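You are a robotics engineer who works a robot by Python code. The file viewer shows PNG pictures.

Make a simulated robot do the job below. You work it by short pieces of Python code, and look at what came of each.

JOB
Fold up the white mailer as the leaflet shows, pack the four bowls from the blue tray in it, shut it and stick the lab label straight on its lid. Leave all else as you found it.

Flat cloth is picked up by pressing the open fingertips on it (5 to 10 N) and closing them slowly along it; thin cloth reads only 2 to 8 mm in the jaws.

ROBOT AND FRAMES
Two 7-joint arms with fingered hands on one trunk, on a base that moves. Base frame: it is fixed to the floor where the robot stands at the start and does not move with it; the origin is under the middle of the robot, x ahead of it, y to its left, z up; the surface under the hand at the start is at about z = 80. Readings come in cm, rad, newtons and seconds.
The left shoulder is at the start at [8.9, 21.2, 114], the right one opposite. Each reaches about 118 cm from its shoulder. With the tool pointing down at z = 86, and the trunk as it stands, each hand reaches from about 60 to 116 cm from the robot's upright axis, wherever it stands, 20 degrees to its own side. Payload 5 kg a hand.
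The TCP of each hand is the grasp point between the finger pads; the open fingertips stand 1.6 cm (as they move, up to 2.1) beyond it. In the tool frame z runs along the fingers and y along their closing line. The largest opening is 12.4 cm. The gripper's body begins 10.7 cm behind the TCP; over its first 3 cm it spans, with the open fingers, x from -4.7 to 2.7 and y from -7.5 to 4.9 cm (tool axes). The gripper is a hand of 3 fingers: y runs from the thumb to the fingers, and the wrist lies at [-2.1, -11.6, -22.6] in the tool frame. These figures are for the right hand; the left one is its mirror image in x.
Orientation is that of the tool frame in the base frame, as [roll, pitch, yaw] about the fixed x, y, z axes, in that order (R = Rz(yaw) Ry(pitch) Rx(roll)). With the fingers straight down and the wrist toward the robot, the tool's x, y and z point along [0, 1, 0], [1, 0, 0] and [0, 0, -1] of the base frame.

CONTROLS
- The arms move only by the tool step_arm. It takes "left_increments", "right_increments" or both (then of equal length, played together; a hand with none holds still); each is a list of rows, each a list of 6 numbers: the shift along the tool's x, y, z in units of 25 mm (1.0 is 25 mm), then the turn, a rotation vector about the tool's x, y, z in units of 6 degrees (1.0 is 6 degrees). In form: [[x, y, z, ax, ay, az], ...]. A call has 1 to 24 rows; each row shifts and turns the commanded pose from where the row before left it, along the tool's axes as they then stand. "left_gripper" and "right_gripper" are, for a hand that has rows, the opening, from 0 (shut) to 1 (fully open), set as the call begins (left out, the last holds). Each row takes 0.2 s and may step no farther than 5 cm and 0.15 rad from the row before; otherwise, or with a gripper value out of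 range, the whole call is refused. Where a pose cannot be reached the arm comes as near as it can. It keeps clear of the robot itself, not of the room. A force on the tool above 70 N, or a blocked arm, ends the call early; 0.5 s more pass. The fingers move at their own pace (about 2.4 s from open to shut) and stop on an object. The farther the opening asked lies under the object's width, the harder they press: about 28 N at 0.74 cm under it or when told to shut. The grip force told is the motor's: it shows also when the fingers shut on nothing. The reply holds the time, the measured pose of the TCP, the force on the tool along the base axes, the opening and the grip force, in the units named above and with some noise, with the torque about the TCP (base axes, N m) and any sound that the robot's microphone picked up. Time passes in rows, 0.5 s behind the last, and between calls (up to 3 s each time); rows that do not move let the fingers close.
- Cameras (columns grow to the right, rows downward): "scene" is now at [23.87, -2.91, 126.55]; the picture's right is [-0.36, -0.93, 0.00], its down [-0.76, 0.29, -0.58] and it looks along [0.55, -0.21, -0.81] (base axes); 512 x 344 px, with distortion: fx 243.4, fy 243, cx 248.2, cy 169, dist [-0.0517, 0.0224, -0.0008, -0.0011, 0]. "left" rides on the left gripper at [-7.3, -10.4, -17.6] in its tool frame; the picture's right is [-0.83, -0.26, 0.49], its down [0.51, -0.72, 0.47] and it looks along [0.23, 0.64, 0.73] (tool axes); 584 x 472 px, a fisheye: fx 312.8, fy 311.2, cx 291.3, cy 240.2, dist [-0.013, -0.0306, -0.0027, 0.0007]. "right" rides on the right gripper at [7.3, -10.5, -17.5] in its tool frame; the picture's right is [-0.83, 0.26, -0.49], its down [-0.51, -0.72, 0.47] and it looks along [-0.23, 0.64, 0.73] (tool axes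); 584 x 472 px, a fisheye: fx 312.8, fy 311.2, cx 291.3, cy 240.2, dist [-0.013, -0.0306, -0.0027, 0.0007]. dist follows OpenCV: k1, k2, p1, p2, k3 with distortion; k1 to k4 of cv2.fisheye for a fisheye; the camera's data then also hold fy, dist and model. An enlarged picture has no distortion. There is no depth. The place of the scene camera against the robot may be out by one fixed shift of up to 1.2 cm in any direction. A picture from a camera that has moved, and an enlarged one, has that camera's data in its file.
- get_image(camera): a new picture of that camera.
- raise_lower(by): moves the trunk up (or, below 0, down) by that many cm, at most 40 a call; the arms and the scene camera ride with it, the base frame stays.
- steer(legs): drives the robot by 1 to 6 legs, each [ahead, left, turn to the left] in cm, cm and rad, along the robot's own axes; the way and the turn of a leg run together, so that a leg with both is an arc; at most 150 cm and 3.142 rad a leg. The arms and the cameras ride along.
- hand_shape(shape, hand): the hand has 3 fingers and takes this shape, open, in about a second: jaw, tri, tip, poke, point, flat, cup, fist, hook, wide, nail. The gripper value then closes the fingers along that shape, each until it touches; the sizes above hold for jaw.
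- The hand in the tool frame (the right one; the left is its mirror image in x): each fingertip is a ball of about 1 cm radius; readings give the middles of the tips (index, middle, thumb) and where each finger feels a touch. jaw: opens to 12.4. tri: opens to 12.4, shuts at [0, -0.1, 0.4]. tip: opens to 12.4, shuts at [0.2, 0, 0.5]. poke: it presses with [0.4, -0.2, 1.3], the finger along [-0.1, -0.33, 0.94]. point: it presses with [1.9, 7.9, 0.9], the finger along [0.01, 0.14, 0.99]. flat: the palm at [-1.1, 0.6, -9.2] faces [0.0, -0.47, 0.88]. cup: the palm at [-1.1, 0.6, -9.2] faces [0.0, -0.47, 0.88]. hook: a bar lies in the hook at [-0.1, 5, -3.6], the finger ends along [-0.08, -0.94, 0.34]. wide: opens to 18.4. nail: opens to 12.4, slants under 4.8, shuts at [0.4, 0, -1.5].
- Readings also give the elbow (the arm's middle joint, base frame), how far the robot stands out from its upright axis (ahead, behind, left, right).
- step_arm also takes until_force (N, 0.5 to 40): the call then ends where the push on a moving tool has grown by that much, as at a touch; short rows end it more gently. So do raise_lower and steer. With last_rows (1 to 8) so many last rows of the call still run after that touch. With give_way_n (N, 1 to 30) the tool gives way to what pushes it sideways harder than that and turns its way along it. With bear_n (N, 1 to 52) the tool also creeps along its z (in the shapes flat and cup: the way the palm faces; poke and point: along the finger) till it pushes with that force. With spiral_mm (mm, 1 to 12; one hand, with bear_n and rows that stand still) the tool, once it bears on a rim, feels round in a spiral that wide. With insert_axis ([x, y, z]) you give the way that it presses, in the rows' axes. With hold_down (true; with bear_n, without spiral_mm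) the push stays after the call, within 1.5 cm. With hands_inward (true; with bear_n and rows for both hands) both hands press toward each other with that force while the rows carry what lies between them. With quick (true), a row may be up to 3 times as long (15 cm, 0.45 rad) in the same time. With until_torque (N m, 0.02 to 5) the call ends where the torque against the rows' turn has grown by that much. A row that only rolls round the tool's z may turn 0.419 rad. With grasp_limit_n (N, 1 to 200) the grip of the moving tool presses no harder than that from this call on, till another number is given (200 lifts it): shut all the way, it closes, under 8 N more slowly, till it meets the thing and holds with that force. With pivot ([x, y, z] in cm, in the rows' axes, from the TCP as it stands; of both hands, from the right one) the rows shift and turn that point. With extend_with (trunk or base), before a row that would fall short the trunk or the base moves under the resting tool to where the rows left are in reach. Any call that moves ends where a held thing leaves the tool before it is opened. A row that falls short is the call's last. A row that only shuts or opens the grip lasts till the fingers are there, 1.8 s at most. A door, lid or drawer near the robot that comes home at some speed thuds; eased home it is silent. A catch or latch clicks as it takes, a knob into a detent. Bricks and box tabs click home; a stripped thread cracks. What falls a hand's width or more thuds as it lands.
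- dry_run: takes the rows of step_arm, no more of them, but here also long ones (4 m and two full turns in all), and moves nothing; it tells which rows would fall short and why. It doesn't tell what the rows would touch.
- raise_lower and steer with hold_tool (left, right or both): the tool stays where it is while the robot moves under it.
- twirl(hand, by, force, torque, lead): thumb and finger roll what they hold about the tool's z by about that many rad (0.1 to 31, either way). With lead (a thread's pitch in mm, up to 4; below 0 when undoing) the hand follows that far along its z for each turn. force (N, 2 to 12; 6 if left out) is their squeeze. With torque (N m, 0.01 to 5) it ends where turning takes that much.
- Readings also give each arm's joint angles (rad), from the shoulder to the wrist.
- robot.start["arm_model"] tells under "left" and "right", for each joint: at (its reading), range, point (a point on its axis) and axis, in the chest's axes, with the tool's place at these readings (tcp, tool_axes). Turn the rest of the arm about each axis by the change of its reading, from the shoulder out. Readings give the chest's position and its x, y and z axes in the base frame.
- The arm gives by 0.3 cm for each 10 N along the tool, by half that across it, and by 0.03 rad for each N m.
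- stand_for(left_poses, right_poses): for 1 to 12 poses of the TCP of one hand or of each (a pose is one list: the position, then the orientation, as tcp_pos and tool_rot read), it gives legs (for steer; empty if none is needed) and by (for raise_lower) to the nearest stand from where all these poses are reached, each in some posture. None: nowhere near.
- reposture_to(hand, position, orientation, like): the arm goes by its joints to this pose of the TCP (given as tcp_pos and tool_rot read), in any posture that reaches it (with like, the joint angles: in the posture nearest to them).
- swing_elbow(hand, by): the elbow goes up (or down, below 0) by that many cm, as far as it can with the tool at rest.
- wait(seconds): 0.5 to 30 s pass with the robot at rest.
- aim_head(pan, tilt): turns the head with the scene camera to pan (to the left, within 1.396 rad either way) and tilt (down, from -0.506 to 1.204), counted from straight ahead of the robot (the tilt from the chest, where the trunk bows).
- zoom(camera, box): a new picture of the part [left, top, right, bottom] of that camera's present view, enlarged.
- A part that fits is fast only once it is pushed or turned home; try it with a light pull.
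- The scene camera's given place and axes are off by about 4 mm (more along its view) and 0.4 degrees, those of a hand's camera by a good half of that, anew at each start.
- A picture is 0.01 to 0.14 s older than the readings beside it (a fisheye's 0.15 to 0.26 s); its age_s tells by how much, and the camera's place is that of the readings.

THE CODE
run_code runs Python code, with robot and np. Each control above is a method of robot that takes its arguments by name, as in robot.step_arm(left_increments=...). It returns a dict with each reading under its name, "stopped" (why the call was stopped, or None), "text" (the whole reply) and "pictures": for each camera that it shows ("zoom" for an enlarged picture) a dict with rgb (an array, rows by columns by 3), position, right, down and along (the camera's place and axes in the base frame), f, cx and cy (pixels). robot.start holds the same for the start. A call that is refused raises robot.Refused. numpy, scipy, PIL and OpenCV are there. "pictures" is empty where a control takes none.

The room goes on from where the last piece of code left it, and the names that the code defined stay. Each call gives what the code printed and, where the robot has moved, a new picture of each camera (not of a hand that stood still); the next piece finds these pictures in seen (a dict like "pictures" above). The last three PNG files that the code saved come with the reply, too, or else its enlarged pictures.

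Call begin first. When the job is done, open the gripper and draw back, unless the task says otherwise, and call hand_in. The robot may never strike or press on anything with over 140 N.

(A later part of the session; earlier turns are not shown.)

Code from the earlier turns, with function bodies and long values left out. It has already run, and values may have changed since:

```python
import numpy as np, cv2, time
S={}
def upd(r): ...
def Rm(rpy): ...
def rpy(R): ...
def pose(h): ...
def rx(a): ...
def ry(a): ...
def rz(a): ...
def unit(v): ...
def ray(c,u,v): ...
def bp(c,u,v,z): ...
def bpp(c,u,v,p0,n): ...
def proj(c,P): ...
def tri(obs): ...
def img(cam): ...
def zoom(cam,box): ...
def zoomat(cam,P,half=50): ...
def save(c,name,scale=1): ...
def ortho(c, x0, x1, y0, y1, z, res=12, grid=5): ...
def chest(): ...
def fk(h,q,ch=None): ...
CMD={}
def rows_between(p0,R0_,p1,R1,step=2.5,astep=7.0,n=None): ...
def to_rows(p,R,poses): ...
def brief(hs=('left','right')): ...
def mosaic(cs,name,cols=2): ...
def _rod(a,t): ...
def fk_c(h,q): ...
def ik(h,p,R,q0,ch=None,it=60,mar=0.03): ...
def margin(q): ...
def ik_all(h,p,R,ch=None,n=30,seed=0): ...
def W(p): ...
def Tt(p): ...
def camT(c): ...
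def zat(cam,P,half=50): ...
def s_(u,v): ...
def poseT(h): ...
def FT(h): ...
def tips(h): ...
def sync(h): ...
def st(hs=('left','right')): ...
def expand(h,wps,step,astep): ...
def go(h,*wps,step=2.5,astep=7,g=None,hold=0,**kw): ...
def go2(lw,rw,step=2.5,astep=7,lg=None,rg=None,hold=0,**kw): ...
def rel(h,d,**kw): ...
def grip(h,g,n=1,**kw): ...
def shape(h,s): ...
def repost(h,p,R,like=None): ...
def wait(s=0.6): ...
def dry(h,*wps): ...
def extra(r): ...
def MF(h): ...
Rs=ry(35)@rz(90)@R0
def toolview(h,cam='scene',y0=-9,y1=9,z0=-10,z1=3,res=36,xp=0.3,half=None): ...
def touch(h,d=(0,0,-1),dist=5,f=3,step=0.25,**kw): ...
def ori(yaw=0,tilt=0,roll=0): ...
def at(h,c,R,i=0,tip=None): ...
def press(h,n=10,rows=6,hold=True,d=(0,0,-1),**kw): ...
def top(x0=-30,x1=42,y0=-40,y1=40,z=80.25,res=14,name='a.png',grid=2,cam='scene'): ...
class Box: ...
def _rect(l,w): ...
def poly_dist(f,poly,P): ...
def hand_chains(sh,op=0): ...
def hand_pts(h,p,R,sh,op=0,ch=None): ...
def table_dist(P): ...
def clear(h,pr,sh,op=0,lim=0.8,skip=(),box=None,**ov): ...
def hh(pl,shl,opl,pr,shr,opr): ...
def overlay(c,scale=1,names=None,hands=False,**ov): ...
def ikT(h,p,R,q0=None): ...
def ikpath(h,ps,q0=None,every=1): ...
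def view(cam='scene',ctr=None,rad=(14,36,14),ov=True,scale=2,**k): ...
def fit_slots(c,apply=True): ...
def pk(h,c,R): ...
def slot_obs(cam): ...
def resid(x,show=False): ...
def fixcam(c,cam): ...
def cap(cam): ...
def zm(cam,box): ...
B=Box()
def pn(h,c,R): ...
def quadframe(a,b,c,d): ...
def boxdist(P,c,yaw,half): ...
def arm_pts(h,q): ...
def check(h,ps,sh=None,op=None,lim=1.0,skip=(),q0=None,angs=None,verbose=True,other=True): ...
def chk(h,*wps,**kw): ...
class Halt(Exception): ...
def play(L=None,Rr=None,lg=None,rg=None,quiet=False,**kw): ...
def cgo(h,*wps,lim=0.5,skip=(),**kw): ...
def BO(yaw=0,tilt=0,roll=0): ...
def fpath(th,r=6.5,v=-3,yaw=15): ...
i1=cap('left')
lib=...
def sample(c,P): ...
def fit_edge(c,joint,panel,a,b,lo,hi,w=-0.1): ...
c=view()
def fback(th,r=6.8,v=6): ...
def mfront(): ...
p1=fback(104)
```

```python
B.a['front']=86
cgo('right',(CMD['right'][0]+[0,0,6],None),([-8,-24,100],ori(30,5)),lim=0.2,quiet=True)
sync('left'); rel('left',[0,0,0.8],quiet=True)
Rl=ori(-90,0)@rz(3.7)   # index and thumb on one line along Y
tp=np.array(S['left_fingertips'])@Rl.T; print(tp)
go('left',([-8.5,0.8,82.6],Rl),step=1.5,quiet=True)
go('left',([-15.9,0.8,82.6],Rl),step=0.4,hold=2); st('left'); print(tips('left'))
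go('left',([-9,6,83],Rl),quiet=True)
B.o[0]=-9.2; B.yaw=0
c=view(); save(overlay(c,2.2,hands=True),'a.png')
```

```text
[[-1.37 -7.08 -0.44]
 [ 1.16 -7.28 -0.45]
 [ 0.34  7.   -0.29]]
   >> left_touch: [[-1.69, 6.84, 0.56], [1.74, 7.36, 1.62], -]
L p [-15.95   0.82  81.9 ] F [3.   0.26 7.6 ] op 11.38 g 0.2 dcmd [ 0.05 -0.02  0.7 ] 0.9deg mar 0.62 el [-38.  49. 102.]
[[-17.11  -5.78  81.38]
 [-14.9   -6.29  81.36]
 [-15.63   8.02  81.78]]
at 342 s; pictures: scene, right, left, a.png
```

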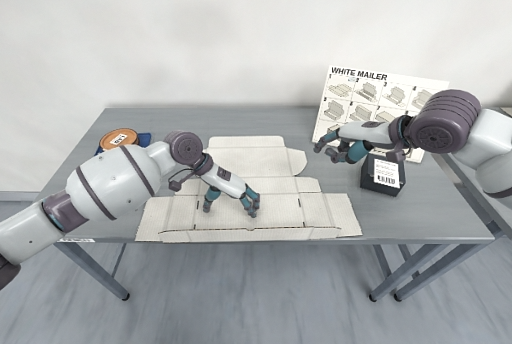

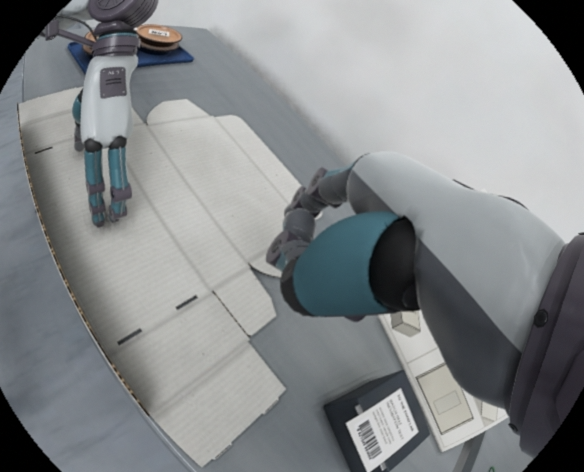

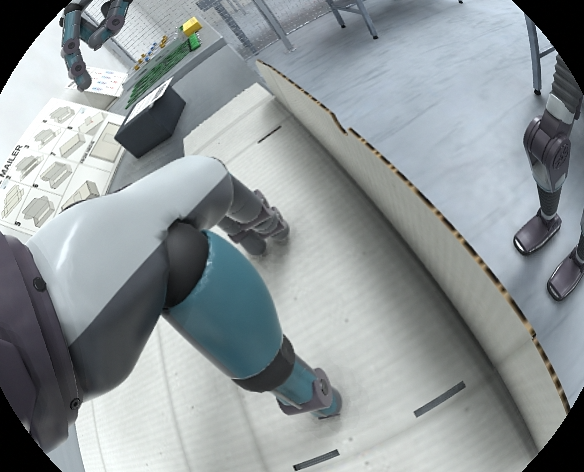

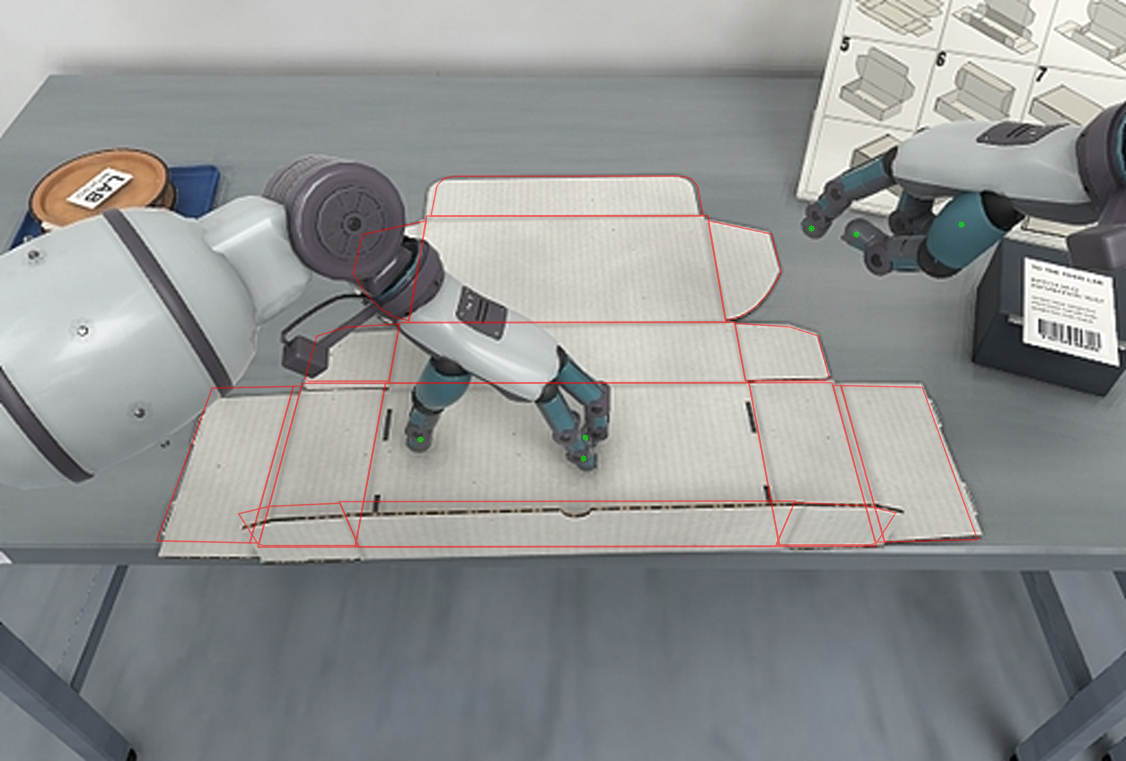

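```python
def release(h,d=2.5):
    sync(h); 
    R=CMD[h][1]; rows=to_rows(*CMD[h],rows_between(*CMD[h],CMD[h][0]+[0,0,d],R,1.0,5))+[[0]*6]
    r=upd(robot.step_arm(**{h+'_increments':rows})); sync(h)
release('left',1)
B.o[:2]=[-9.6,0.0]; B.yaw=1.3
c=view(); fit_slots(c); fit_slots(cap('left'),False)
go('left',(B.L([1,5,82.6]),BO(-90,0)),quiet=True); press('left',15)
shape('right','nail'); grip('right',0.38,quiet=True)
Rn=BO(0,-7)
pr=at('right',B.L([39.9+1.8,-4,82.2]),Rn)
cgo('right',([10,-12,95],ori(10,0)),(pr[0]+[0,0,4],Rn),pr,quiet=True)
r=touch('right',dist=1.6,step=0.1,f=2.5); st('right'); print(tips('right'),S['right_fingertips'])
save(zat('left',B.L([39,-4,81]),45),'a.png',1.5); save(zat('right',B.L([39,-4,81]),70),'b.png',1.5)
```

```text
slots 2 o [-9.7   0.16] yaw 1.42 res 0.01
slots 3 o [-9.76  0.13] yaw 1.63 res 0.3
   >> left_still pressing with: 15
   >> left_touch: [-, [1.16, 7.38, 1.57], [-0.06, -7.42, 1.12]]
   >> left_still pressing with: 15
   >> left_touch: [-, [1.16, 7.56, 1.62], [-0.35, -7.47, 1.24]]
   >> left_still pressing with: 15
   >> left_touch: [-, [1.09, 7.52, 1.66], [-0.52, -7.72, 1.17]]
   >> right_touch: [[0.81, 2.91, -0.4], -, -]
   >> stopped in row 15 (right hand): the force on the tool changed by as much as was asked; the commanded pose now lies on the row's line, as far along as the tool got
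R p [28.85 -2.93 79.98] F [-0.41 -0.05  0.6 ] op 4.77 g 0.1 dcmd [0. 0. 0.] 0.0deg mar 0.36 el [-22. -17. 113.]
[[32.26 -2.61 81.04]
 [29.18 -4.14 85.71]
 [25.53 -2.79 82.11]] [[0.24, 3.27, -1.44], [-1.2, -0.36, -5.73], [0.23, -3.54, -1.74]]
at 360 s; pictures: scene, right, left, a.png, b.png
```

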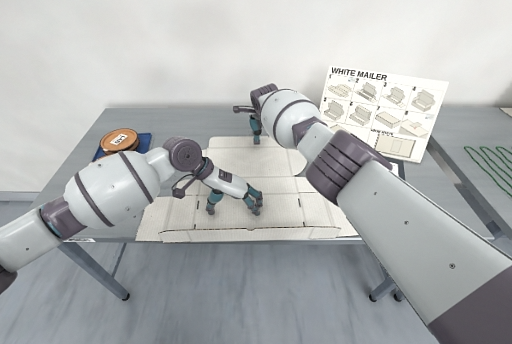

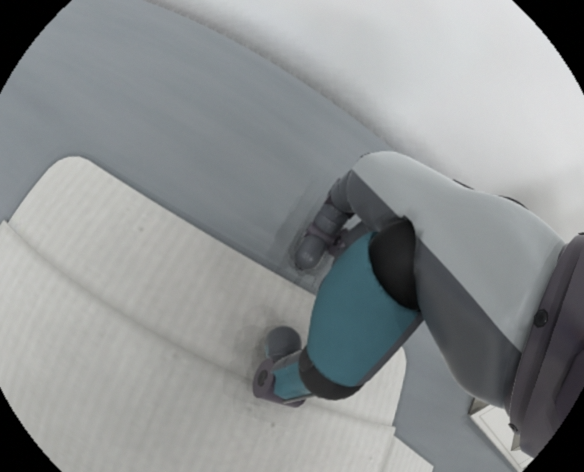

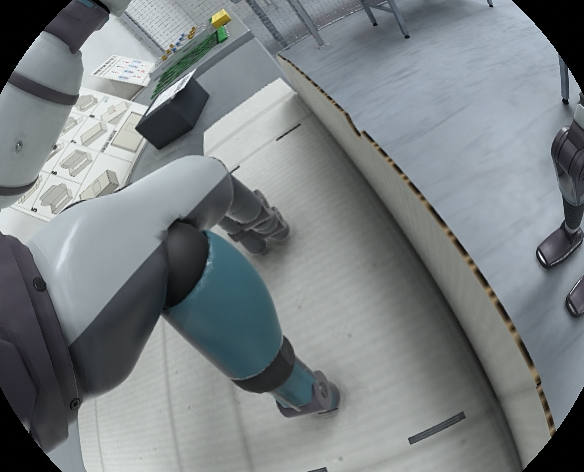

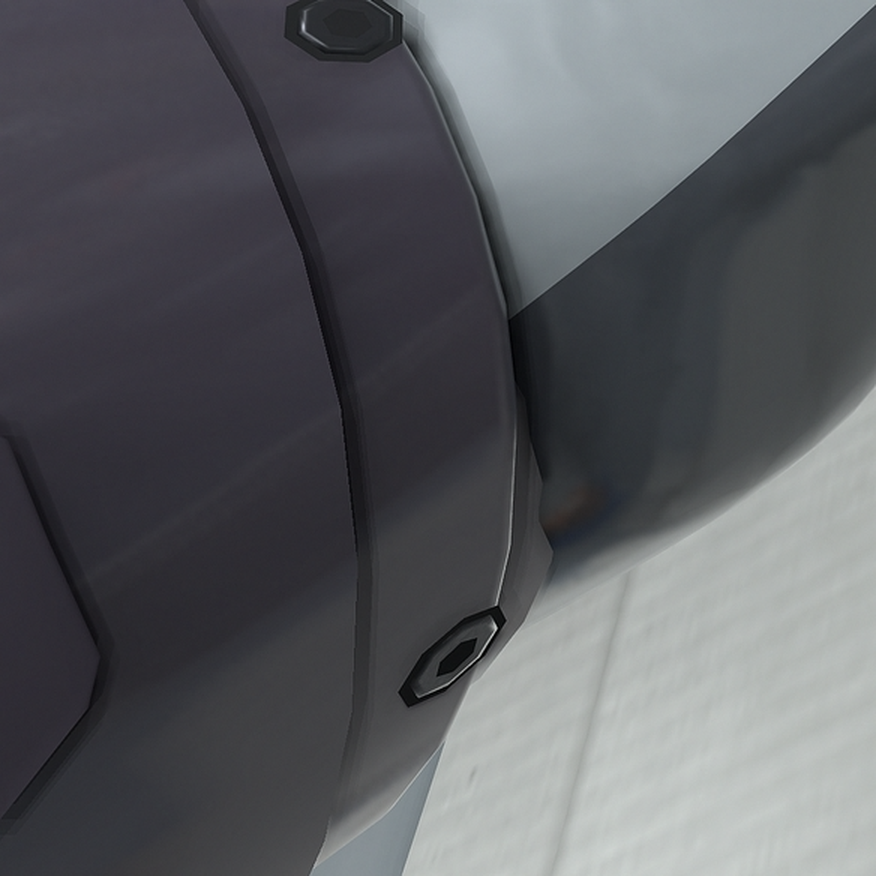

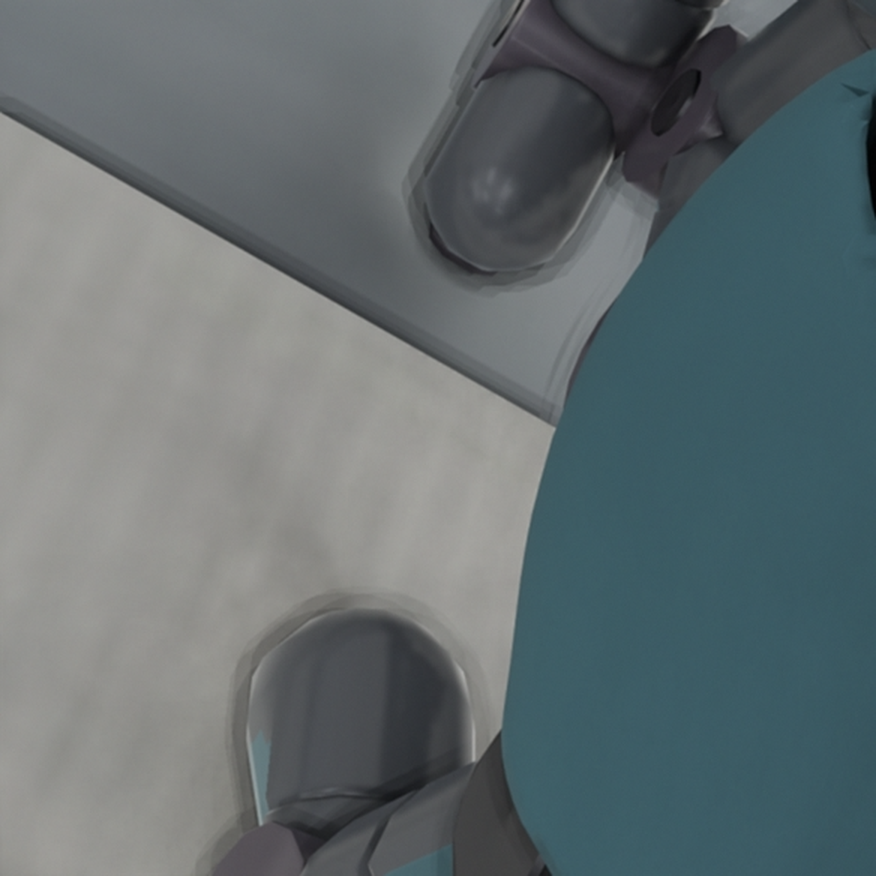

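```python
def rep(h):
    p,R=poseT(h); t=S.get(h+'_touch'); 
    tt=[None if a is None else (R@np.array(a)+p).round(2).tolist() for a in t] if t else None
    print(tips(h)[0],'F',MF(h),'touch',t,tt)
rel('right',[0,0,-0.12],hold=3,quiet=True); rep('right')
rel('right',[-1.0,0,0],step=0.25,hold=3,quiet=True); rep('right')
for i in range(6):
    rel('right',[-0.2,0,0],hold=3,quiet=True); rep('right')
    if MF('right')[0]>4.5: break
save(zat('right',B.L([39,-4,81]),70),'b.png',1.5)
```

```text
[32.13 -2.59 80.87] F [-0.13 -0.37  3.17] touch [[0.72, 2.76, -0.51], None, None] [[31.51, -2.12, 80.01], None, None]
[31.19 -2.59 80.88] F [1.75 0.16 5.18] touch [[0.81, 2.94, -0.52], None, None] [[30.74, -2.02, 80.0], None, None]
[30.98 -2.63 80.85] F [1.41 0.37 2.91] touch [[0.7, 2.69, -0.41], None, None] [[30.28, -2.18, 79.9], None, None]
[30.79 -2.55 81.18] F [0.25 0.69 2.87] touch [[0.82, 2.9, -0.4], None, None] [[30.21, -2.12, 80.14], None, None]
[30.73 -2.54 80.92] F [ 2.2  -0.22  4.89] touch [[0.35, 2.99, -0.36], None, None] [[30.13, -2.51, 79.96], None, None]
[30.73 -2.61 80.91] F [7.01 0.54 3.72] touch [[-0.01, 3.06, -0.5], None, None] [[30.19, -2.9, 80.04], None, None]
at 370 s; pictures: scene, right, b.png
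```

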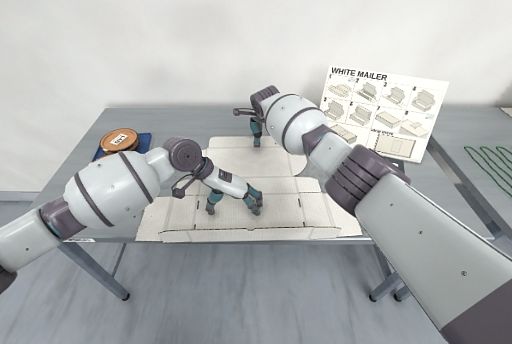

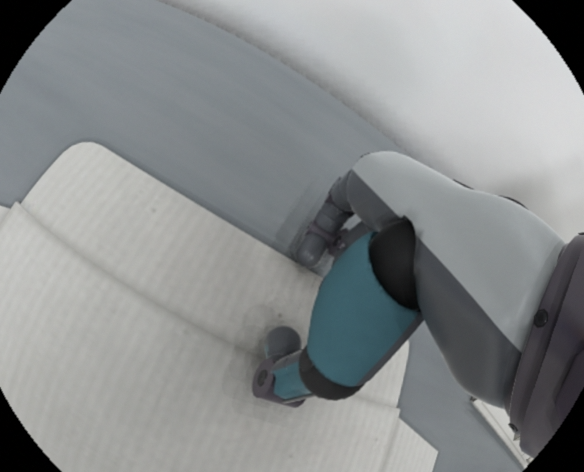

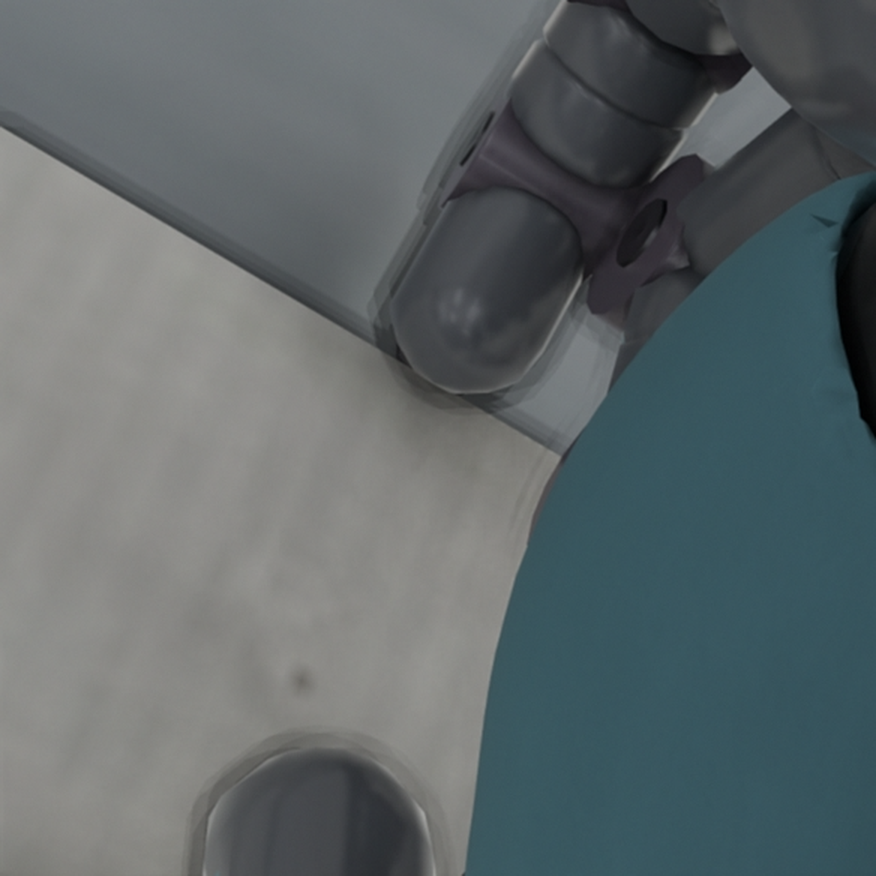

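```python
for dz,dx in ((0.4,0.03),(0.5,0),(0.7,-0.02),(1.0,-0.06)):
    rel('right',[dx,0,dz],step=0.2,hold=3,quiet=True); rep('right')
save(zat('right',B.L([39,-4,83]),110),'b.png',1.5)
```

```text
[30.61 -2.59 81.1 ] F [ 5.59 -0.37 -0.19] touch [[-0.22, 2.81, -0.58], None, None] [[30.03, -3.17, 80.36], None, None]
[30.62 -2.71 81.81] F [ 6.08 -0.81 -0.24] touch [[-0.29, 2.79, -0.63], None, None] [[30.02, -3.27, 80.98], None, None]
[30.47 -2.81 82.37] F [ 5.   -0.38 -0.01] touch [[-0.3, 2.74, -0.62], None, None] [[29.82, -3.38, 81.54], None, None]
[30.39 -2.69 83.28] F [4.   0.27 0.  ] touch [[-0.28, 2.79, -0.58], None, None] [[29.79, -3.24, 82.4], None, None]
at 378 s; pictures: scene, right, b.png
```

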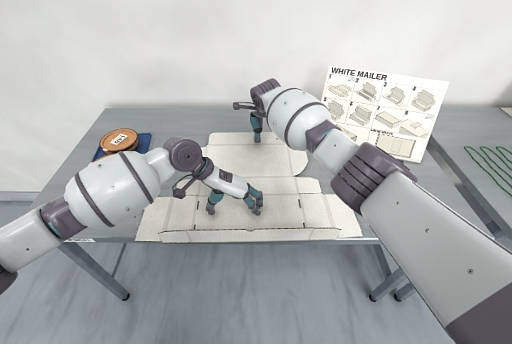

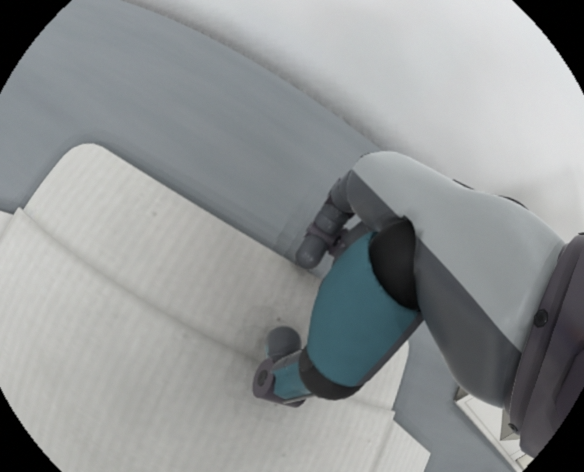

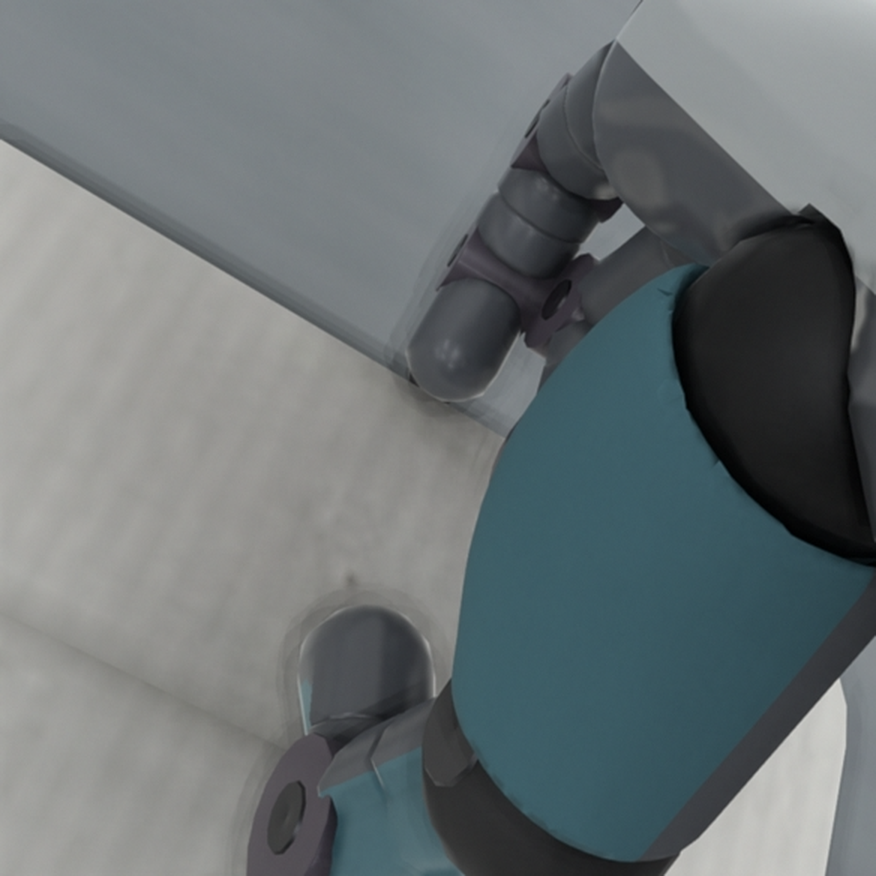

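```python
NT=np.array([0.25,2.8,-0.6])
hg=B.loc(B.pt('back',0,0))
def polar(h,t):
    p=B.loc(CMD[h][0]+CMD[h][1]@t); d=p-hg; return np.hypot(d[0],d[2]),np.degrees(np.arctan2(d[2],d[0])),p[1]
def arcpose(rad,ang,y,tilt,t=NT,yaw=0):
    R=BO(yaw,tilt); c=B.L([hg[0]+rad*np.cos(np.radians(ang)),y,hg[2]+rad*np.sin(np.radians(ang))]); return (c-R@t,R)
rad,ang,yy=polar('right',NT); print(rad,ang,yy)
while ang<28:
    ang+=2; tilt=min(-7+(ang-4)*1.3,15)
    rad-=0.03+0.004*ang
    go('right',arcpose(rad,ang,yy,tilt),step=0.3,astep=1.5,hold=3,quiet=True)
    F=rz(-B.yaw)@MF('right'); u=np.array([np.cos(np.radians(ang)),0,np.sin(np.radians(ang))]); fr=F@u; ft=F@[u[2],0,-u[0]]
    print('ang %.0f rad %.2f fr %.1f ft %.1f'%(ang,rad,fr,ft),S.get('right_touch'))
    if not S.get('right_touch'): break
    rad+=np.clip((fr-3.5)*0.04,-0.15,0.15)
save(zat('right',CMD['right'][0],130),'b.png',1.5)
```

```text
31.147747634704974 4.671770744621365 -3.749396594251519
ang 7 rad 31.09 fr 3.9 ft 0.3 [[-0.31, 2.87, -0.58], None, None]
ang 9 rad 31.04 fr 5.6 ft 0.3 [[-0.26, 2.89, -0.53], None, None]
ang 11 rad 31.06 fr 5.8 ft 0.9 [[-0.27, 2.8, -0.58], None, None]
ang 13 rad 31.07 fr 5.1 ft 0.5 [[-0.31, 2.81, -0.62], None, None]
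ang 15 rad 31.05 fr 3.8 ft 0.8 [[-0.35, 2.61, -0.67], None, None]
ang 17 rad 30.96 fr -0.0 ft -0.1 None
at 390 s; pictures: scene, right, b.png
```

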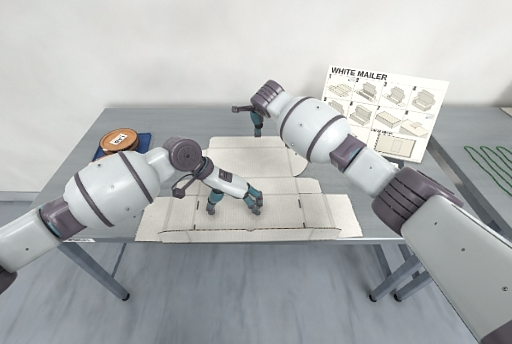

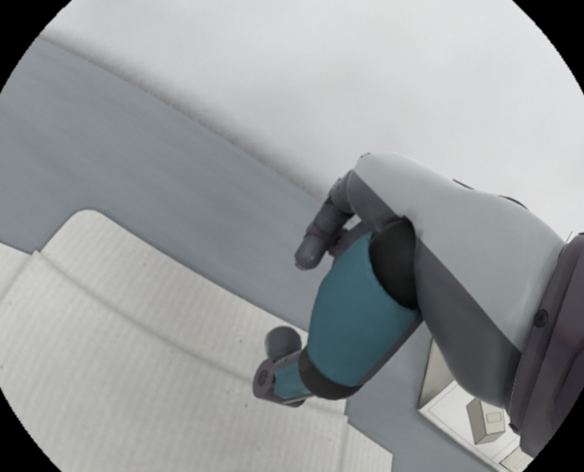

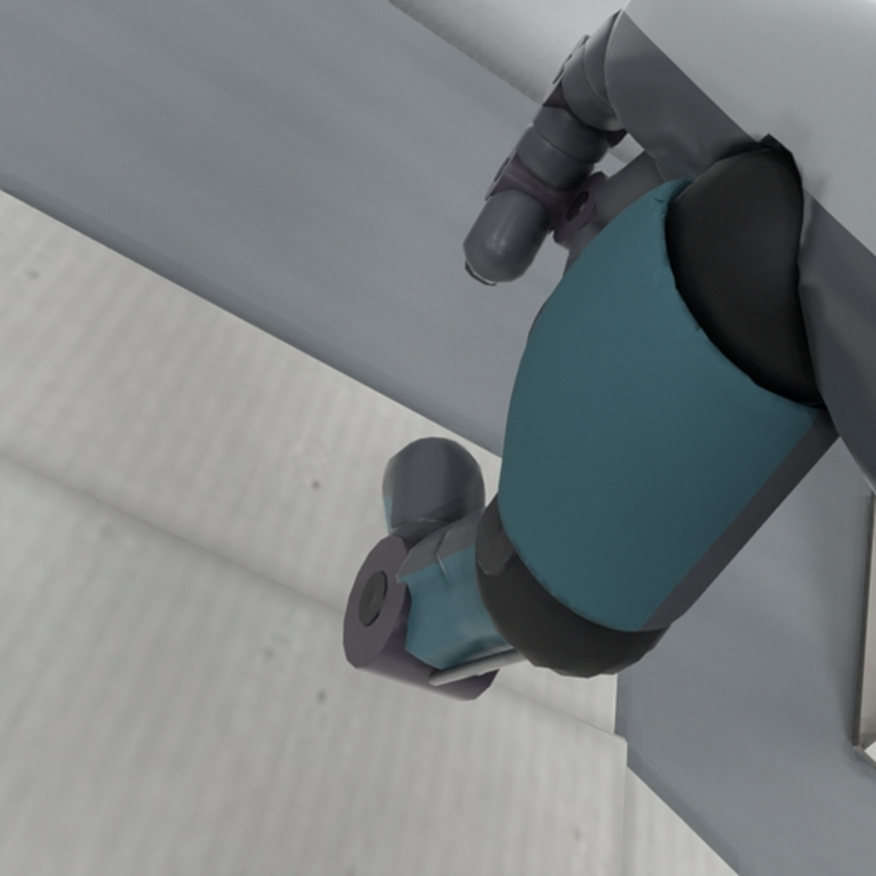

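```python
release('left',3)
cgo('left',([-8,24,98],ori(-80,0)),quiet=True)
sync('right')
cgo('right',([20,-4,98],ori(10,5)),([-5,-6,112],ori(60,0)),([-20,0,123],Rs),quiet=True)
cs=[]
shape('right','hook'); wait(1); print(S['right_fingertips'],S['right_opening']); cs.append(toolview('right',y0=-8,y1=11,z0=-13,xp=-0.4))
grip('right',0.6,quiet=True); wait(1); print(S['right_fingertips'],S['right_opening']); cs.append(toolview('right',y0=-8,y1=11,z0=-13,xp=-0.4))
grip('right',1,quiet=True)
mosaic(cs,'a.png',2)
```

```text
[[1.21, 4.22, -2.01], [-1.35, 4.53, -1.2], [6.25, 5.95, -5.07]] 3.97
[[1.14, 1.83, -3.53], [-1.39, 2.02, -2.9], [6.18, 5.82, -5.12]] 2.4
at 408 s; pictures: scene, right, left, a.png
```

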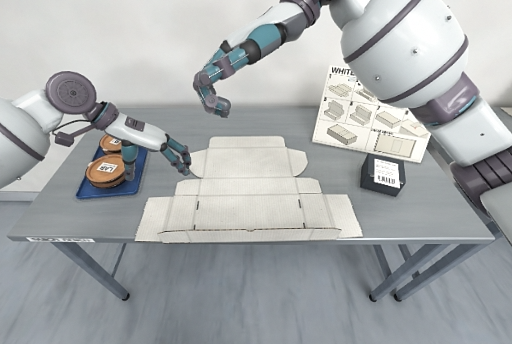

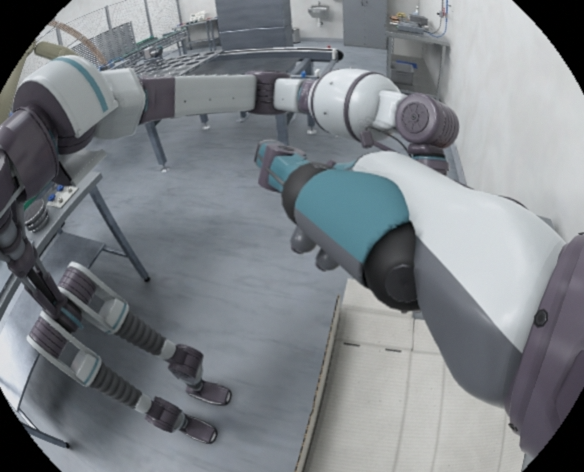

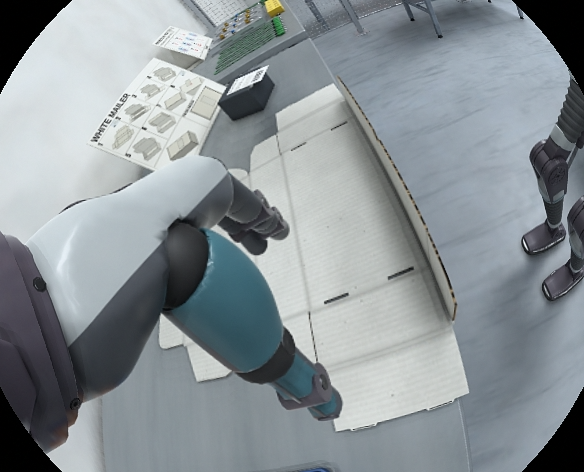

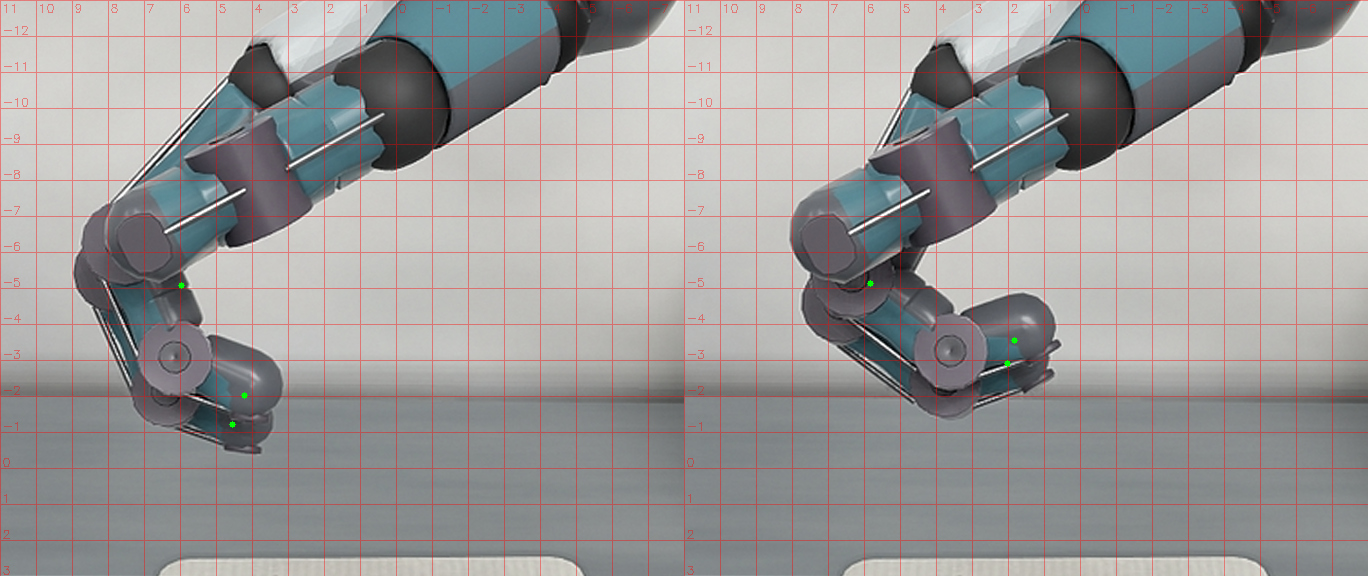

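```python
_hc=hand_chains
def hand_chains(sh,op=0):
    if sh=='hook':
        ch=_hc('jaw',0)
        ch['index']=[(0.7,3.8,-10,1.2),(1.0,6.3,-5.1,1.1),(1.1,3.6,-3.1,0.95),(1.14,1.83,-3.5,0.95)]
        ch['middle']=[(-1.6,4.0,-9.3,1.2),(-1.5,6.9,-4.4,1.05),(-1.4,4.0,-2.3,0.95),(-1.39,2.0,-2.9,0.95)]
        ch['thumb']=[(0.5,-3.4,-11.5,1.9),(3.5,0.2,-9.2,1.5),(5.2,3.6,-6.8,1.2),(6.2,5.85,-5.1,1.05)]
        return ch
    return _hc(sh,op)
cgo('right',([-8,-8,112],ori(60,0)),([4,-14,102],ori(10,0)),g=0.6,quiet=True)
c=view(); fit_slots(c)
r=upd(robot.steer(legs=[[-6,0,0]])); extra(r); print(S['robot x, y, heading']); sync('left'); sync('right')
upd(robot.aim_head(pan=0,tilt=0.8)); wait(0.6)
c=view(); fit_slots(c)
o=ortho(c,-24,-12,-42,-34,80,res=20,grid=0).mean((1,2)); i=np.argmax(o); print('edge',-12-i/20)
shape('left','tip'); 
Rl=ori(-90,0)
go('left',([-13,10,94],Rl),g=0.85,quiet=True); wait(1); print(S['left_fingertips'])
cgo('left',([-13,0.5,94],Rl),([-14,0.5,82.5],Rl),lim=0.3,quiet=True)
go('left',([-20.6,0.5,82.5],Rl),step=0.35,hold=2); st('left'); print(tips('left'))
B.o[0]=-13.4; B.yaw=0
c=view(); fit_slots(c);fit_slots(cap('left'),False); save(overlay(c,2.2,hands=True),'a.png')
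```

```text
slots 2 o [-9.94  0.18] yaw 1.06 res 0.01
[-13.51, 29.28, -0.358]
slots 2 o [-9.91  0.17] yaw 1.15 res 0.01
edge -20.0
[[0.0, 6.16, 0.47], [1.26, -0.4, -5.66], [0.0, -6.44, 0.36]]
L p [-20.5    0.39  82.58] F [ 0.73  0.06 -0.6 ] op 10.33 g 0.1 dcmd [-0.1   0.11 -0.08] 0.2deg mar 0.63 el [-44.  49. 102.]
[[-20.5   -5.68  82.14]
 [-19.24   0.81  88.24]
 [-20.51   6.83  82.2 ]]
slots 1 [[ -9.15 -16.48]]
slots 0 []
at 425 s; pictures: scene, right, left, a.png
```

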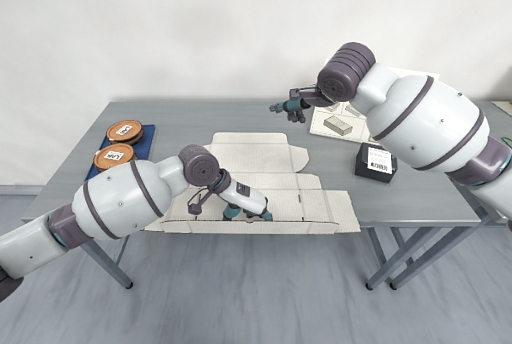

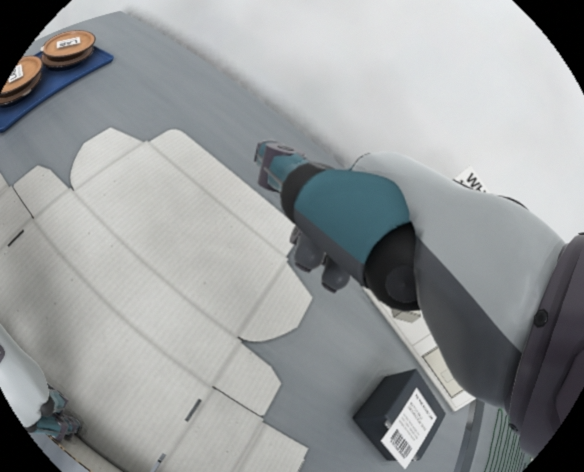

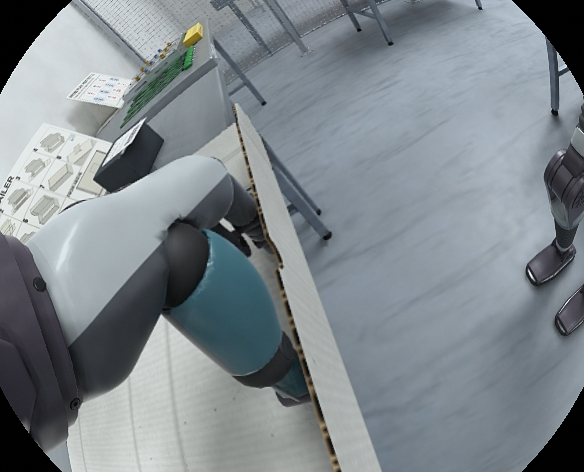

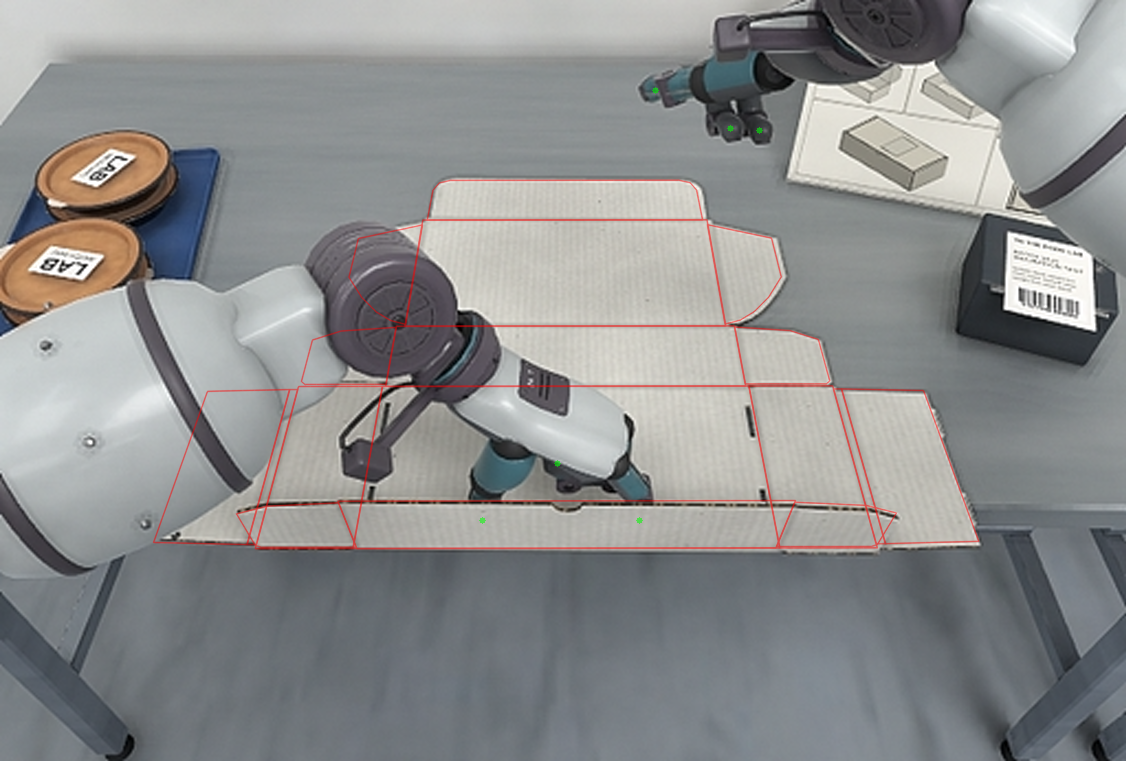

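```python
B.o[:2]=[-13.5,0.0]; B.yaw=-0.5
go('left',([-20.5,0.4,82.0],Rl),step=0.3,quiet=True)
for z in (81.6,81.3,81.0):
    go('left',([-20.55,0.4,z],Rl),step=0.1,hold=3,quiet=True); print(z,MF('left'),S.get('left_touch'),tips('left')[[0,2]].tolist())
c=view(ctr=B.L([11,0,83]),rad=(29,35,6)); save(overlay(c,2.2,hands=True),'a.png'); cr=cap('right'); save(overlay(cr,1.6),'b.png')
```

```text
81.6 [0.34 0.44 2.86] [[-0.01, 4.73, 1.52], None, None] [[-20.461032853912403, -4.399000806235644, 81.13685757753306], [-20.481424753963847, 5.992890781240894, 81.4487444232746]]
81.3 [ 0.01 -1.54  3.61] [[-0.12, 6.56, 1.32], None, [-0.34, -7.0, 1.27]] [[-20.554147214298876, -5.920090647580258, 81.06599840240852], [-20.609328556620607, 6.670533725709093, 81.3233559556135]]
81.0 [-0.53 -1.16  7.08] [[-0.22, 6.69, 1.32], None, [0.61, -6.98, 1.31]] [[-20.56023121268655, -5.942819577886098, 81.04212620389282], [-20.604045609079975, 6.648103520001962, 81.28673986201022]]
at 431 s; pictures: scene, left, a.png, b.png
```

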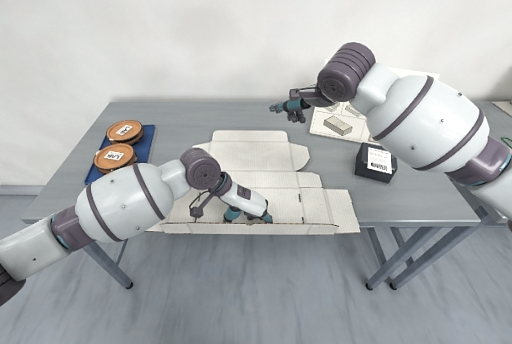

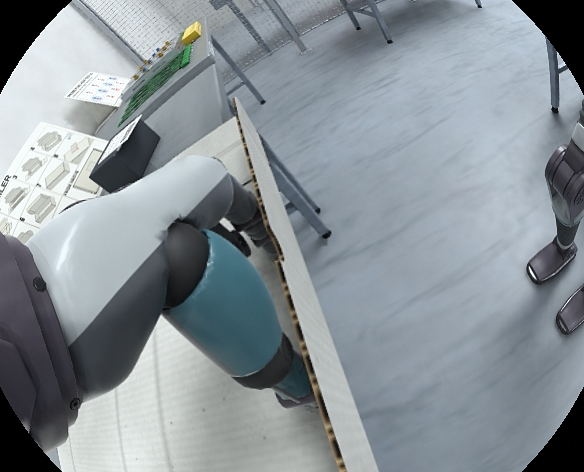

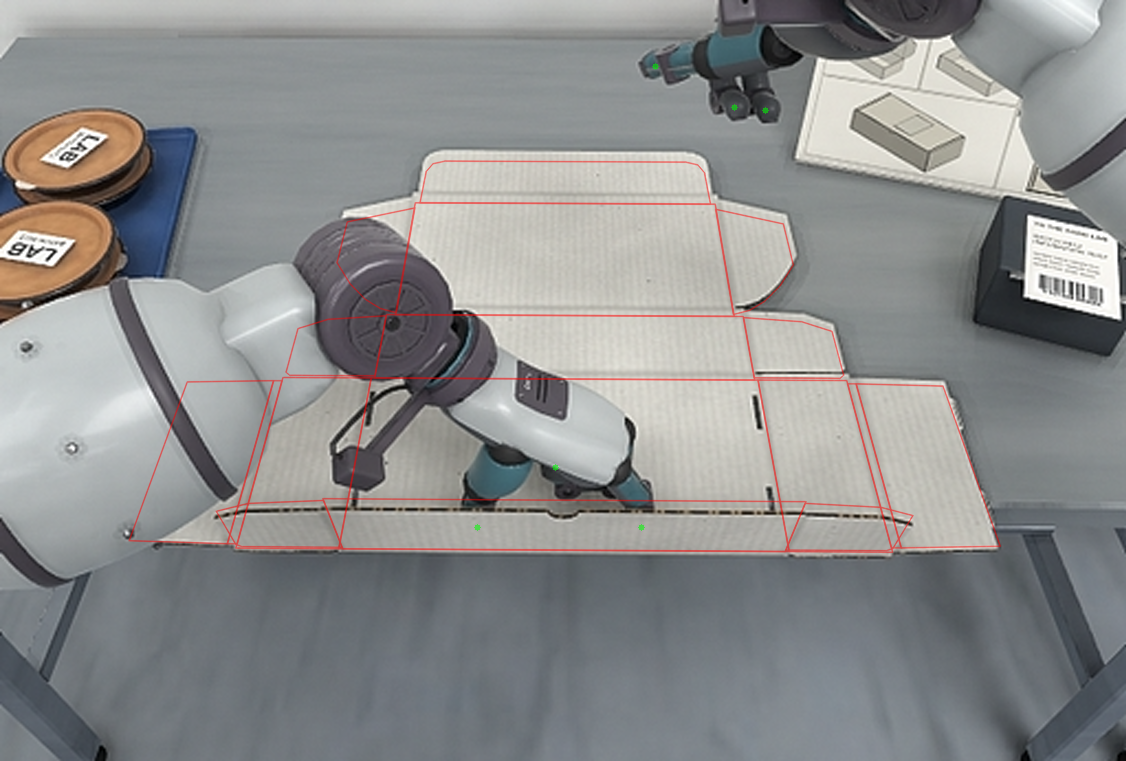

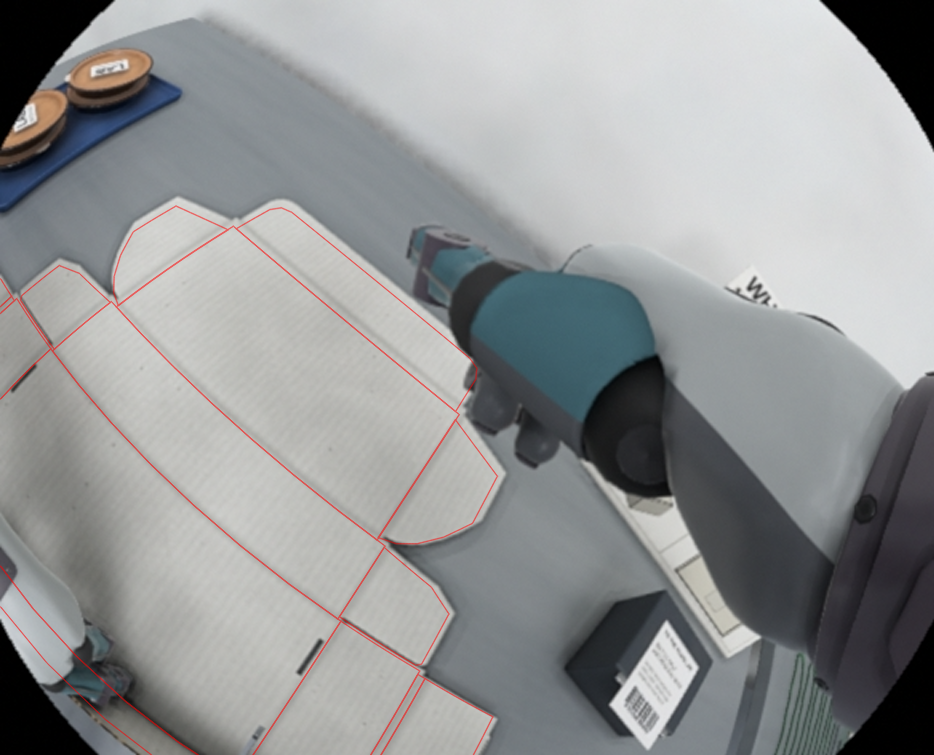

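```python
for z in (80.75,80.5):
    go('left',([-20.55,0.4,z],Rl),step=0.08,hold=3,quiet=True); print(z,MF('left'),tips('left')[[0,2]].round(2).tolist())
c=view(ctr=B.L([11,0,83]),rad=(29,35,6)); save(overlay(c,2.2,hands=True),'a.png'); cr=cap('right'); save(overlay(cr,1.6),'b.png')
```

```text
80.75 [-0.65 -0.65  7.83] [[-20.46, -5.99, 80.81], [-20.51, 6.74, 81.07]]
80.5 [-1.36  0.18  8.28] [[-20.63, -5.96, 80.53], [-20.71, 6.66, 80.63]]
at 434 s; pictures: scene, left, a.png, b.png
```

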